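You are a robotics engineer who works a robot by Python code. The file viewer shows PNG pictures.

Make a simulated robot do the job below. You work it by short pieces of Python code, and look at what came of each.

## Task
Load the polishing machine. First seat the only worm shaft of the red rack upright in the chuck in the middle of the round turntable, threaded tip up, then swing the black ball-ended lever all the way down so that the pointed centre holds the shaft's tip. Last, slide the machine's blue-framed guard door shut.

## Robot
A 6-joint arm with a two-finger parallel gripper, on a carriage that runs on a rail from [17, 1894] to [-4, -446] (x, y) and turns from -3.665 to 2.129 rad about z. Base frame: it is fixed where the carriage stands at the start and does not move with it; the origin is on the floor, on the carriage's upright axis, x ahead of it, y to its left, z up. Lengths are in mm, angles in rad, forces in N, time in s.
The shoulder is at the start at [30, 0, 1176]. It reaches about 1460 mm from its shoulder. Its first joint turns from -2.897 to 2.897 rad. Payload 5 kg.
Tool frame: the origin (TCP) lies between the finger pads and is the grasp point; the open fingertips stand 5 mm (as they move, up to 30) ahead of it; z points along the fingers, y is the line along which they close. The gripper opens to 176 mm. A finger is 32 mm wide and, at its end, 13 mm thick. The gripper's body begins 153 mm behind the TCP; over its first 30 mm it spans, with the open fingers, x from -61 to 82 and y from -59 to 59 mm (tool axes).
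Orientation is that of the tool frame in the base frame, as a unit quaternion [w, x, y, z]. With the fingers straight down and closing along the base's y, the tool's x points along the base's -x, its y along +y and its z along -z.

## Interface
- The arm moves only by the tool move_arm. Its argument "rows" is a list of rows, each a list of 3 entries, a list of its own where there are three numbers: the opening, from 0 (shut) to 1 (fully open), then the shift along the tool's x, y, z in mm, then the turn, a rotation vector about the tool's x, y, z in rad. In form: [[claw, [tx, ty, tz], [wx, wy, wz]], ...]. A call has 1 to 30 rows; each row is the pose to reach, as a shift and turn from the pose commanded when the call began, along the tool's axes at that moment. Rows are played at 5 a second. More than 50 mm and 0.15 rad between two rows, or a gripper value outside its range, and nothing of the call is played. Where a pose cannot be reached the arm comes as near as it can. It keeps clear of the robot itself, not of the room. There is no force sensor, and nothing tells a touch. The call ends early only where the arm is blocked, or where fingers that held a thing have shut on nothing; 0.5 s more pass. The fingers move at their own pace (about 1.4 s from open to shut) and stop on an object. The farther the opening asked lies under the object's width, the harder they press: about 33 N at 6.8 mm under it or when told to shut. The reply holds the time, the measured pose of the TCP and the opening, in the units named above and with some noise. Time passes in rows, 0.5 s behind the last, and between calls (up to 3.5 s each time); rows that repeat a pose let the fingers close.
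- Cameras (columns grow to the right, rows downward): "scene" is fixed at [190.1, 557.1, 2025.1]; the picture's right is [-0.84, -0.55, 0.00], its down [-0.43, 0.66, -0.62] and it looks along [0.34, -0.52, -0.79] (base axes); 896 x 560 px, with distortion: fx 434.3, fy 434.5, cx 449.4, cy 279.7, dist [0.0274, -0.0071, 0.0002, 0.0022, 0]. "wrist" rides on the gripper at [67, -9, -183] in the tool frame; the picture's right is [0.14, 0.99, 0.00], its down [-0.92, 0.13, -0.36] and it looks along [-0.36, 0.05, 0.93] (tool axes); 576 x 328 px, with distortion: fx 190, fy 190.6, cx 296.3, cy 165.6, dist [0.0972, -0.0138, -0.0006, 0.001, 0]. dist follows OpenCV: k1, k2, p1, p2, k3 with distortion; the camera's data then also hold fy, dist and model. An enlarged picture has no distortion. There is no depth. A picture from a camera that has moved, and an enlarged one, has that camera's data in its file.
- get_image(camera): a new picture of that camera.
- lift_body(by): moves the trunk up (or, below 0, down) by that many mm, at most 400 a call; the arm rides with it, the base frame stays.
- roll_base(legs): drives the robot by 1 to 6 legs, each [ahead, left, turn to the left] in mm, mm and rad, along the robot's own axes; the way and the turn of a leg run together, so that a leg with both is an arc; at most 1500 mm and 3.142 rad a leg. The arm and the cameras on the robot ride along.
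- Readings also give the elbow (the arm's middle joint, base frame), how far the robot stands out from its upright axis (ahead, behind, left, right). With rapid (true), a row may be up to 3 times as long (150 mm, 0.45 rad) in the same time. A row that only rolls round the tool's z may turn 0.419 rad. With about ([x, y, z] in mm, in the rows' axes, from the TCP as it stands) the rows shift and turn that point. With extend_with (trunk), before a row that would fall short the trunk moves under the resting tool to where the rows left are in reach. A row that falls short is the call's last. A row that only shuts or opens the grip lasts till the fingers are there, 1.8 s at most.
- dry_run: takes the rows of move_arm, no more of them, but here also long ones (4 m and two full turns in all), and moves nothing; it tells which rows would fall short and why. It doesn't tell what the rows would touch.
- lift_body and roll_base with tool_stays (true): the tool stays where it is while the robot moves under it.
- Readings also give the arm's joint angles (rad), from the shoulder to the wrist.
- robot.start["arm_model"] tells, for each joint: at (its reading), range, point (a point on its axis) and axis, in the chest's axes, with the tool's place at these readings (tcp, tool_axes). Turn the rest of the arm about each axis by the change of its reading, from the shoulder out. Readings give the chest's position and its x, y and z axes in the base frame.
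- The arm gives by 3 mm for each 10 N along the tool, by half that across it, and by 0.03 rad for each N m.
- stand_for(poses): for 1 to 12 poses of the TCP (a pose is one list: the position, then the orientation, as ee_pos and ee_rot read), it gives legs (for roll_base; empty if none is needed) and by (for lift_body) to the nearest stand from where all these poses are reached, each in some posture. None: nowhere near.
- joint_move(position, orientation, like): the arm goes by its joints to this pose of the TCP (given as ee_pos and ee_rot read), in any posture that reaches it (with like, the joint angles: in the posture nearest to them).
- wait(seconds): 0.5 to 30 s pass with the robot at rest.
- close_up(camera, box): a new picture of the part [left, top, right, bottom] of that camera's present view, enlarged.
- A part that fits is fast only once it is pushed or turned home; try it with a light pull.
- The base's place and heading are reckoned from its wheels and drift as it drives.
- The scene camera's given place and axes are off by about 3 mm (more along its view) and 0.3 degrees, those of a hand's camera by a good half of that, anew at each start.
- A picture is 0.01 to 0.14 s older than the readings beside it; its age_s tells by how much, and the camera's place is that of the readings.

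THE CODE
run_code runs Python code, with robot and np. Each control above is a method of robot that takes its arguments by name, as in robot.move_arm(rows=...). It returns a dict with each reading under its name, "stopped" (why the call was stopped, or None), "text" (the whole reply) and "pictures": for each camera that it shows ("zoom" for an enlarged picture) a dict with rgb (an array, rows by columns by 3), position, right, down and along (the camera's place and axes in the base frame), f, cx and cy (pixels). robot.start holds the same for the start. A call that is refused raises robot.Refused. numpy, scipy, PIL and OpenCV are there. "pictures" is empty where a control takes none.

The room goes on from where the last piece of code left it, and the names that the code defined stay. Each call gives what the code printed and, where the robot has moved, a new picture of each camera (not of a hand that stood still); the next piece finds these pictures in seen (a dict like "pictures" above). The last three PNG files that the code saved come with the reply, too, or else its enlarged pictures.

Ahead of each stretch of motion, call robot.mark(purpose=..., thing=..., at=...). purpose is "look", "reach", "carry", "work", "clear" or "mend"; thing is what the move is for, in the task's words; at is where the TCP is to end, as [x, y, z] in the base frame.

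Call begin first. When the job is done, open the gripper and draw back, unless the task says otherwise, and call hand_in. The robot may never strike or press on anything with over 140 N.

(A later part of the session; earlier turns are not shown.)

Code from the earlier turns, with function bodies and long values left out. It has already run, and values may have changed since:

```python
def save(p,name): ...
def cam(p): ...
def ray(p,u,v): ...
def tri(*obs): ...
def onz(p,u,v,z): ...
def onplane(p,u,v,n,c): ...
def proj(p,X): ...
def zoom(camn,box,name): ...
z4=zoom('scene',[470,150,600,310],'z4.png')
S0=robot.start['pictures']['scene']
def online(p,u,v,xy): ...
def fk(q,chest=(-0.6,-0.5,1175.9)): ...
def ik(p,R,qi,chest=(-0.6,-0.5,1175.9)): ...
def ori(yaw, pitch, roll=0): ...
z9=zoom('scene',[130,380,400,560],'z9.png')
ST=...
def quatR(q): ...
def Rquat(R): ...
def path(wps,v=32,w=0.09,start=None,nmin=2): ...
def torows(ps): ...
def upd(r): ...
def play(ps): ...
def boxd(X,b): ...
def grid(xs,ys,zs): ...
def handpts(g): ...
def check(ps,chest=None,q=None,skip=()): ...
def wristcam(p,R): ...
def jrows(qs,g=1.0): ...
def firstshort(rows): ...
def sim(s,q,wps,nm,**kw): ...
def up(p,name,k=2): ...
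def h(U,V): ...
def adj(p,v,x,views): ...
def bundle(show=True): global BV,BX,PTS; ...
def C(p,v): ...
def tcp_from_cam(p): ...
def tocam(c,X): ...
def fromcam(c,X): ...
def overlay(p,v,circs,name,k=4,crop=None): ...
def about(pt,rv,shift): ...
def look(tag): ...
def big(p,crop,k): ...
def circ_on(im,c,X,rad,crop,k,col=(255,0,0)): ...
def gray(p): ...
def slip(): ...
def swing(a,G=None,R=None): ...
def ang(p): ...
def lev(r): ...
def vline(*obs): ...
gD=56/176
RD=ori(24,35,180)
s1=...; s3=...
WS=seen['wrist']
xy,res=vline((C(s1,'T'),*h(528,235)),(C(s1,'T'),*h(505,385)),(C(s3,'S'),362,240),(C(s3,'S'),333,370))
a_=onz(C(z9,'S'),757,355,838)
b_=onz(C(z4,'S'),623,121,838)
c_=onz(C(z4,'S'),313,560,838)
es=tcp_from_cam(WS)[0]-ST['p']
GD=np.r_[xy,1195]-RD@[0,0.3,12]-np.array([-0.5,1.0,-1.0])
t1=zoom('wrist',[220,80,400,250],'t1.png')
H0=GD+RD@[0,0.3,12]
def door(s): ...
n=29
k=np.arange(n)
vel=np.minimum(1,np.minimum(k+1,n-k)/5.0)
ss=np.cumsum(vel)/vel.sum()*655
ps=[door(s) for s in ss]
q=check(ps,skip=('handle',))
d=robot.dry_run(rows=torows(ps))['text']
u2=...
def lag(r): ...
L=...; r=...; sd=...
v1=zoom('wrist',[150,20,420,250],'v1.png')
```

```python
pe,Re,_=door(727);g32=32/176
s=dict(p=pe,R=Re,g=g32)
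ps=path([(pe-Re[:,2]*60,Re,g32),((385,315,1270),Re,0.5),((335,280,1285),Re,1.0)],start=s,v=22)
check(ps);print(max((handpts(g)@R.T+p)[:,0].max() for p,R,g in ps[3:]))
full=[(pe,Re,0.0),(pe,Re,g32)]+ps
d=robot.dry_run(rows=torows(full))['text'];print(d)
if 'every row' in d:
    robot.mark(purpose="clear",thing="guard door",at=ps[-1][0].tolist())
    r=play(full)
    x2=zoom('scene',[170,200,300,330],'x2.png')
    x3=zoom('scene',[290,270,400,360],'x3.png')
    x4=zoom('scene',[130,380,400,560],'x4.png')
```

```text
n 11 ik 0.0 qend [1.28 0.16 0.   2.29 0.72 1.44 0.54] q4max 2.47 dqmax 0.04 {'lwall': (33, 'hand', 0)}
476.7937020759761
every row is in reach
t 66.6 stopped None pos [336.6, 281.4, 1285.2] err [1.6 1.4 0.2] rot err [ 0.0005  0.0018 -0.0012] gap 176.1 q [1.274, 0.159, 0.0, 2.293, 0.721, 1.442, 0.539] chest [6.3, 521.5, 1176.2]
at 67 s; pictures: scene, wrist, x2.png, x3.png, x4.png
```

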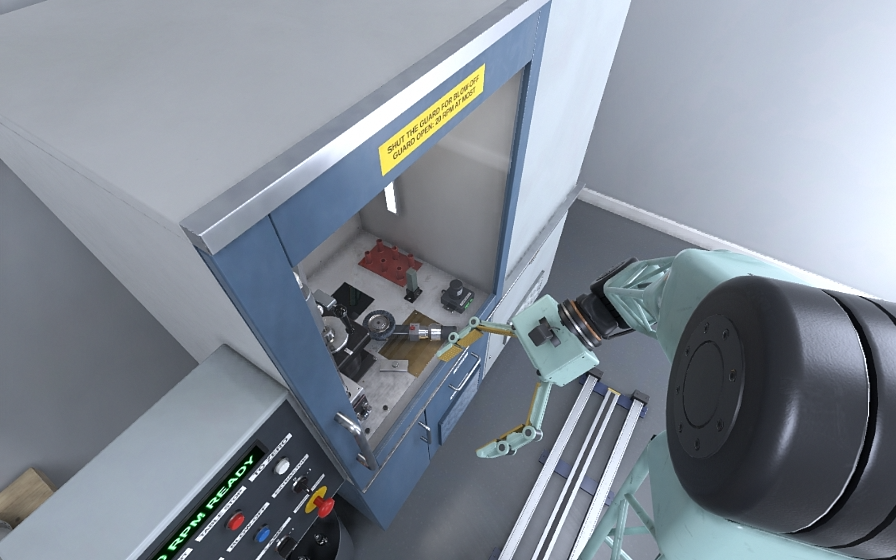

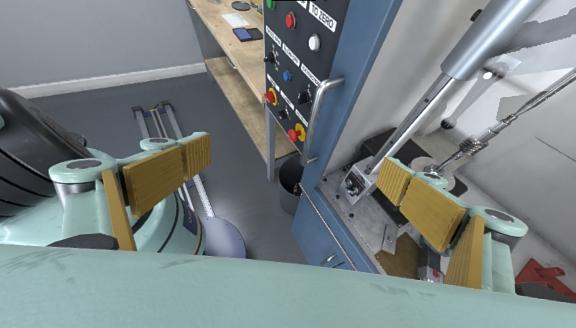

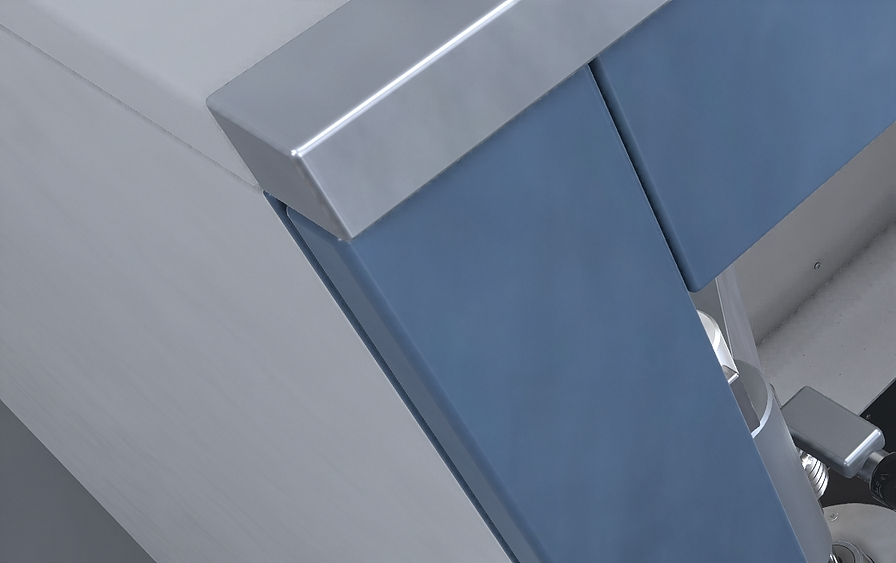

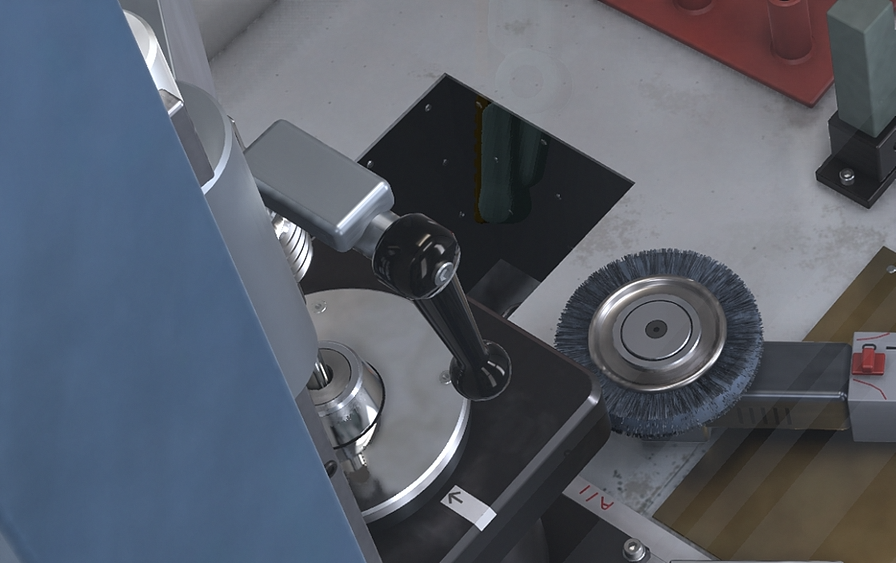

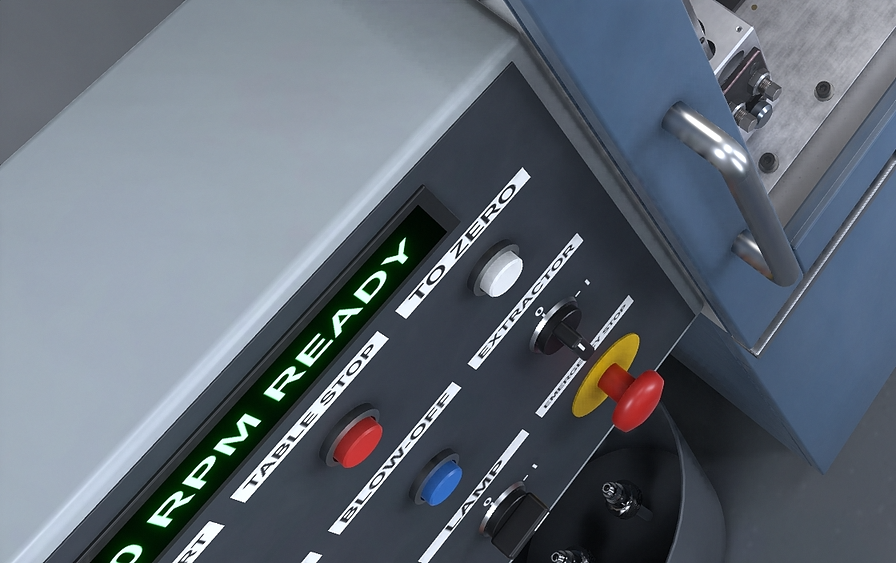

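```python
y1=zoom('wrist',[420,95,560,185],'y1.png');up(y1,'y1.png')
```

```text
at 67 s; pictures: y1.png
```

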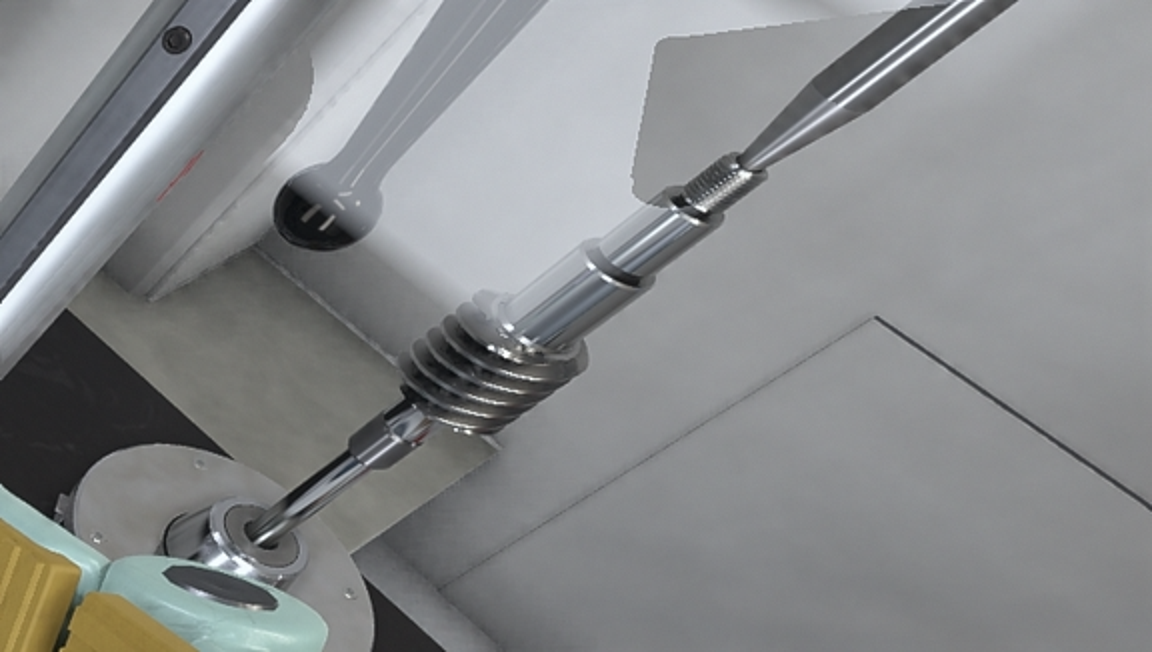

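Request:
hand_in()

```text
Handed in.
```

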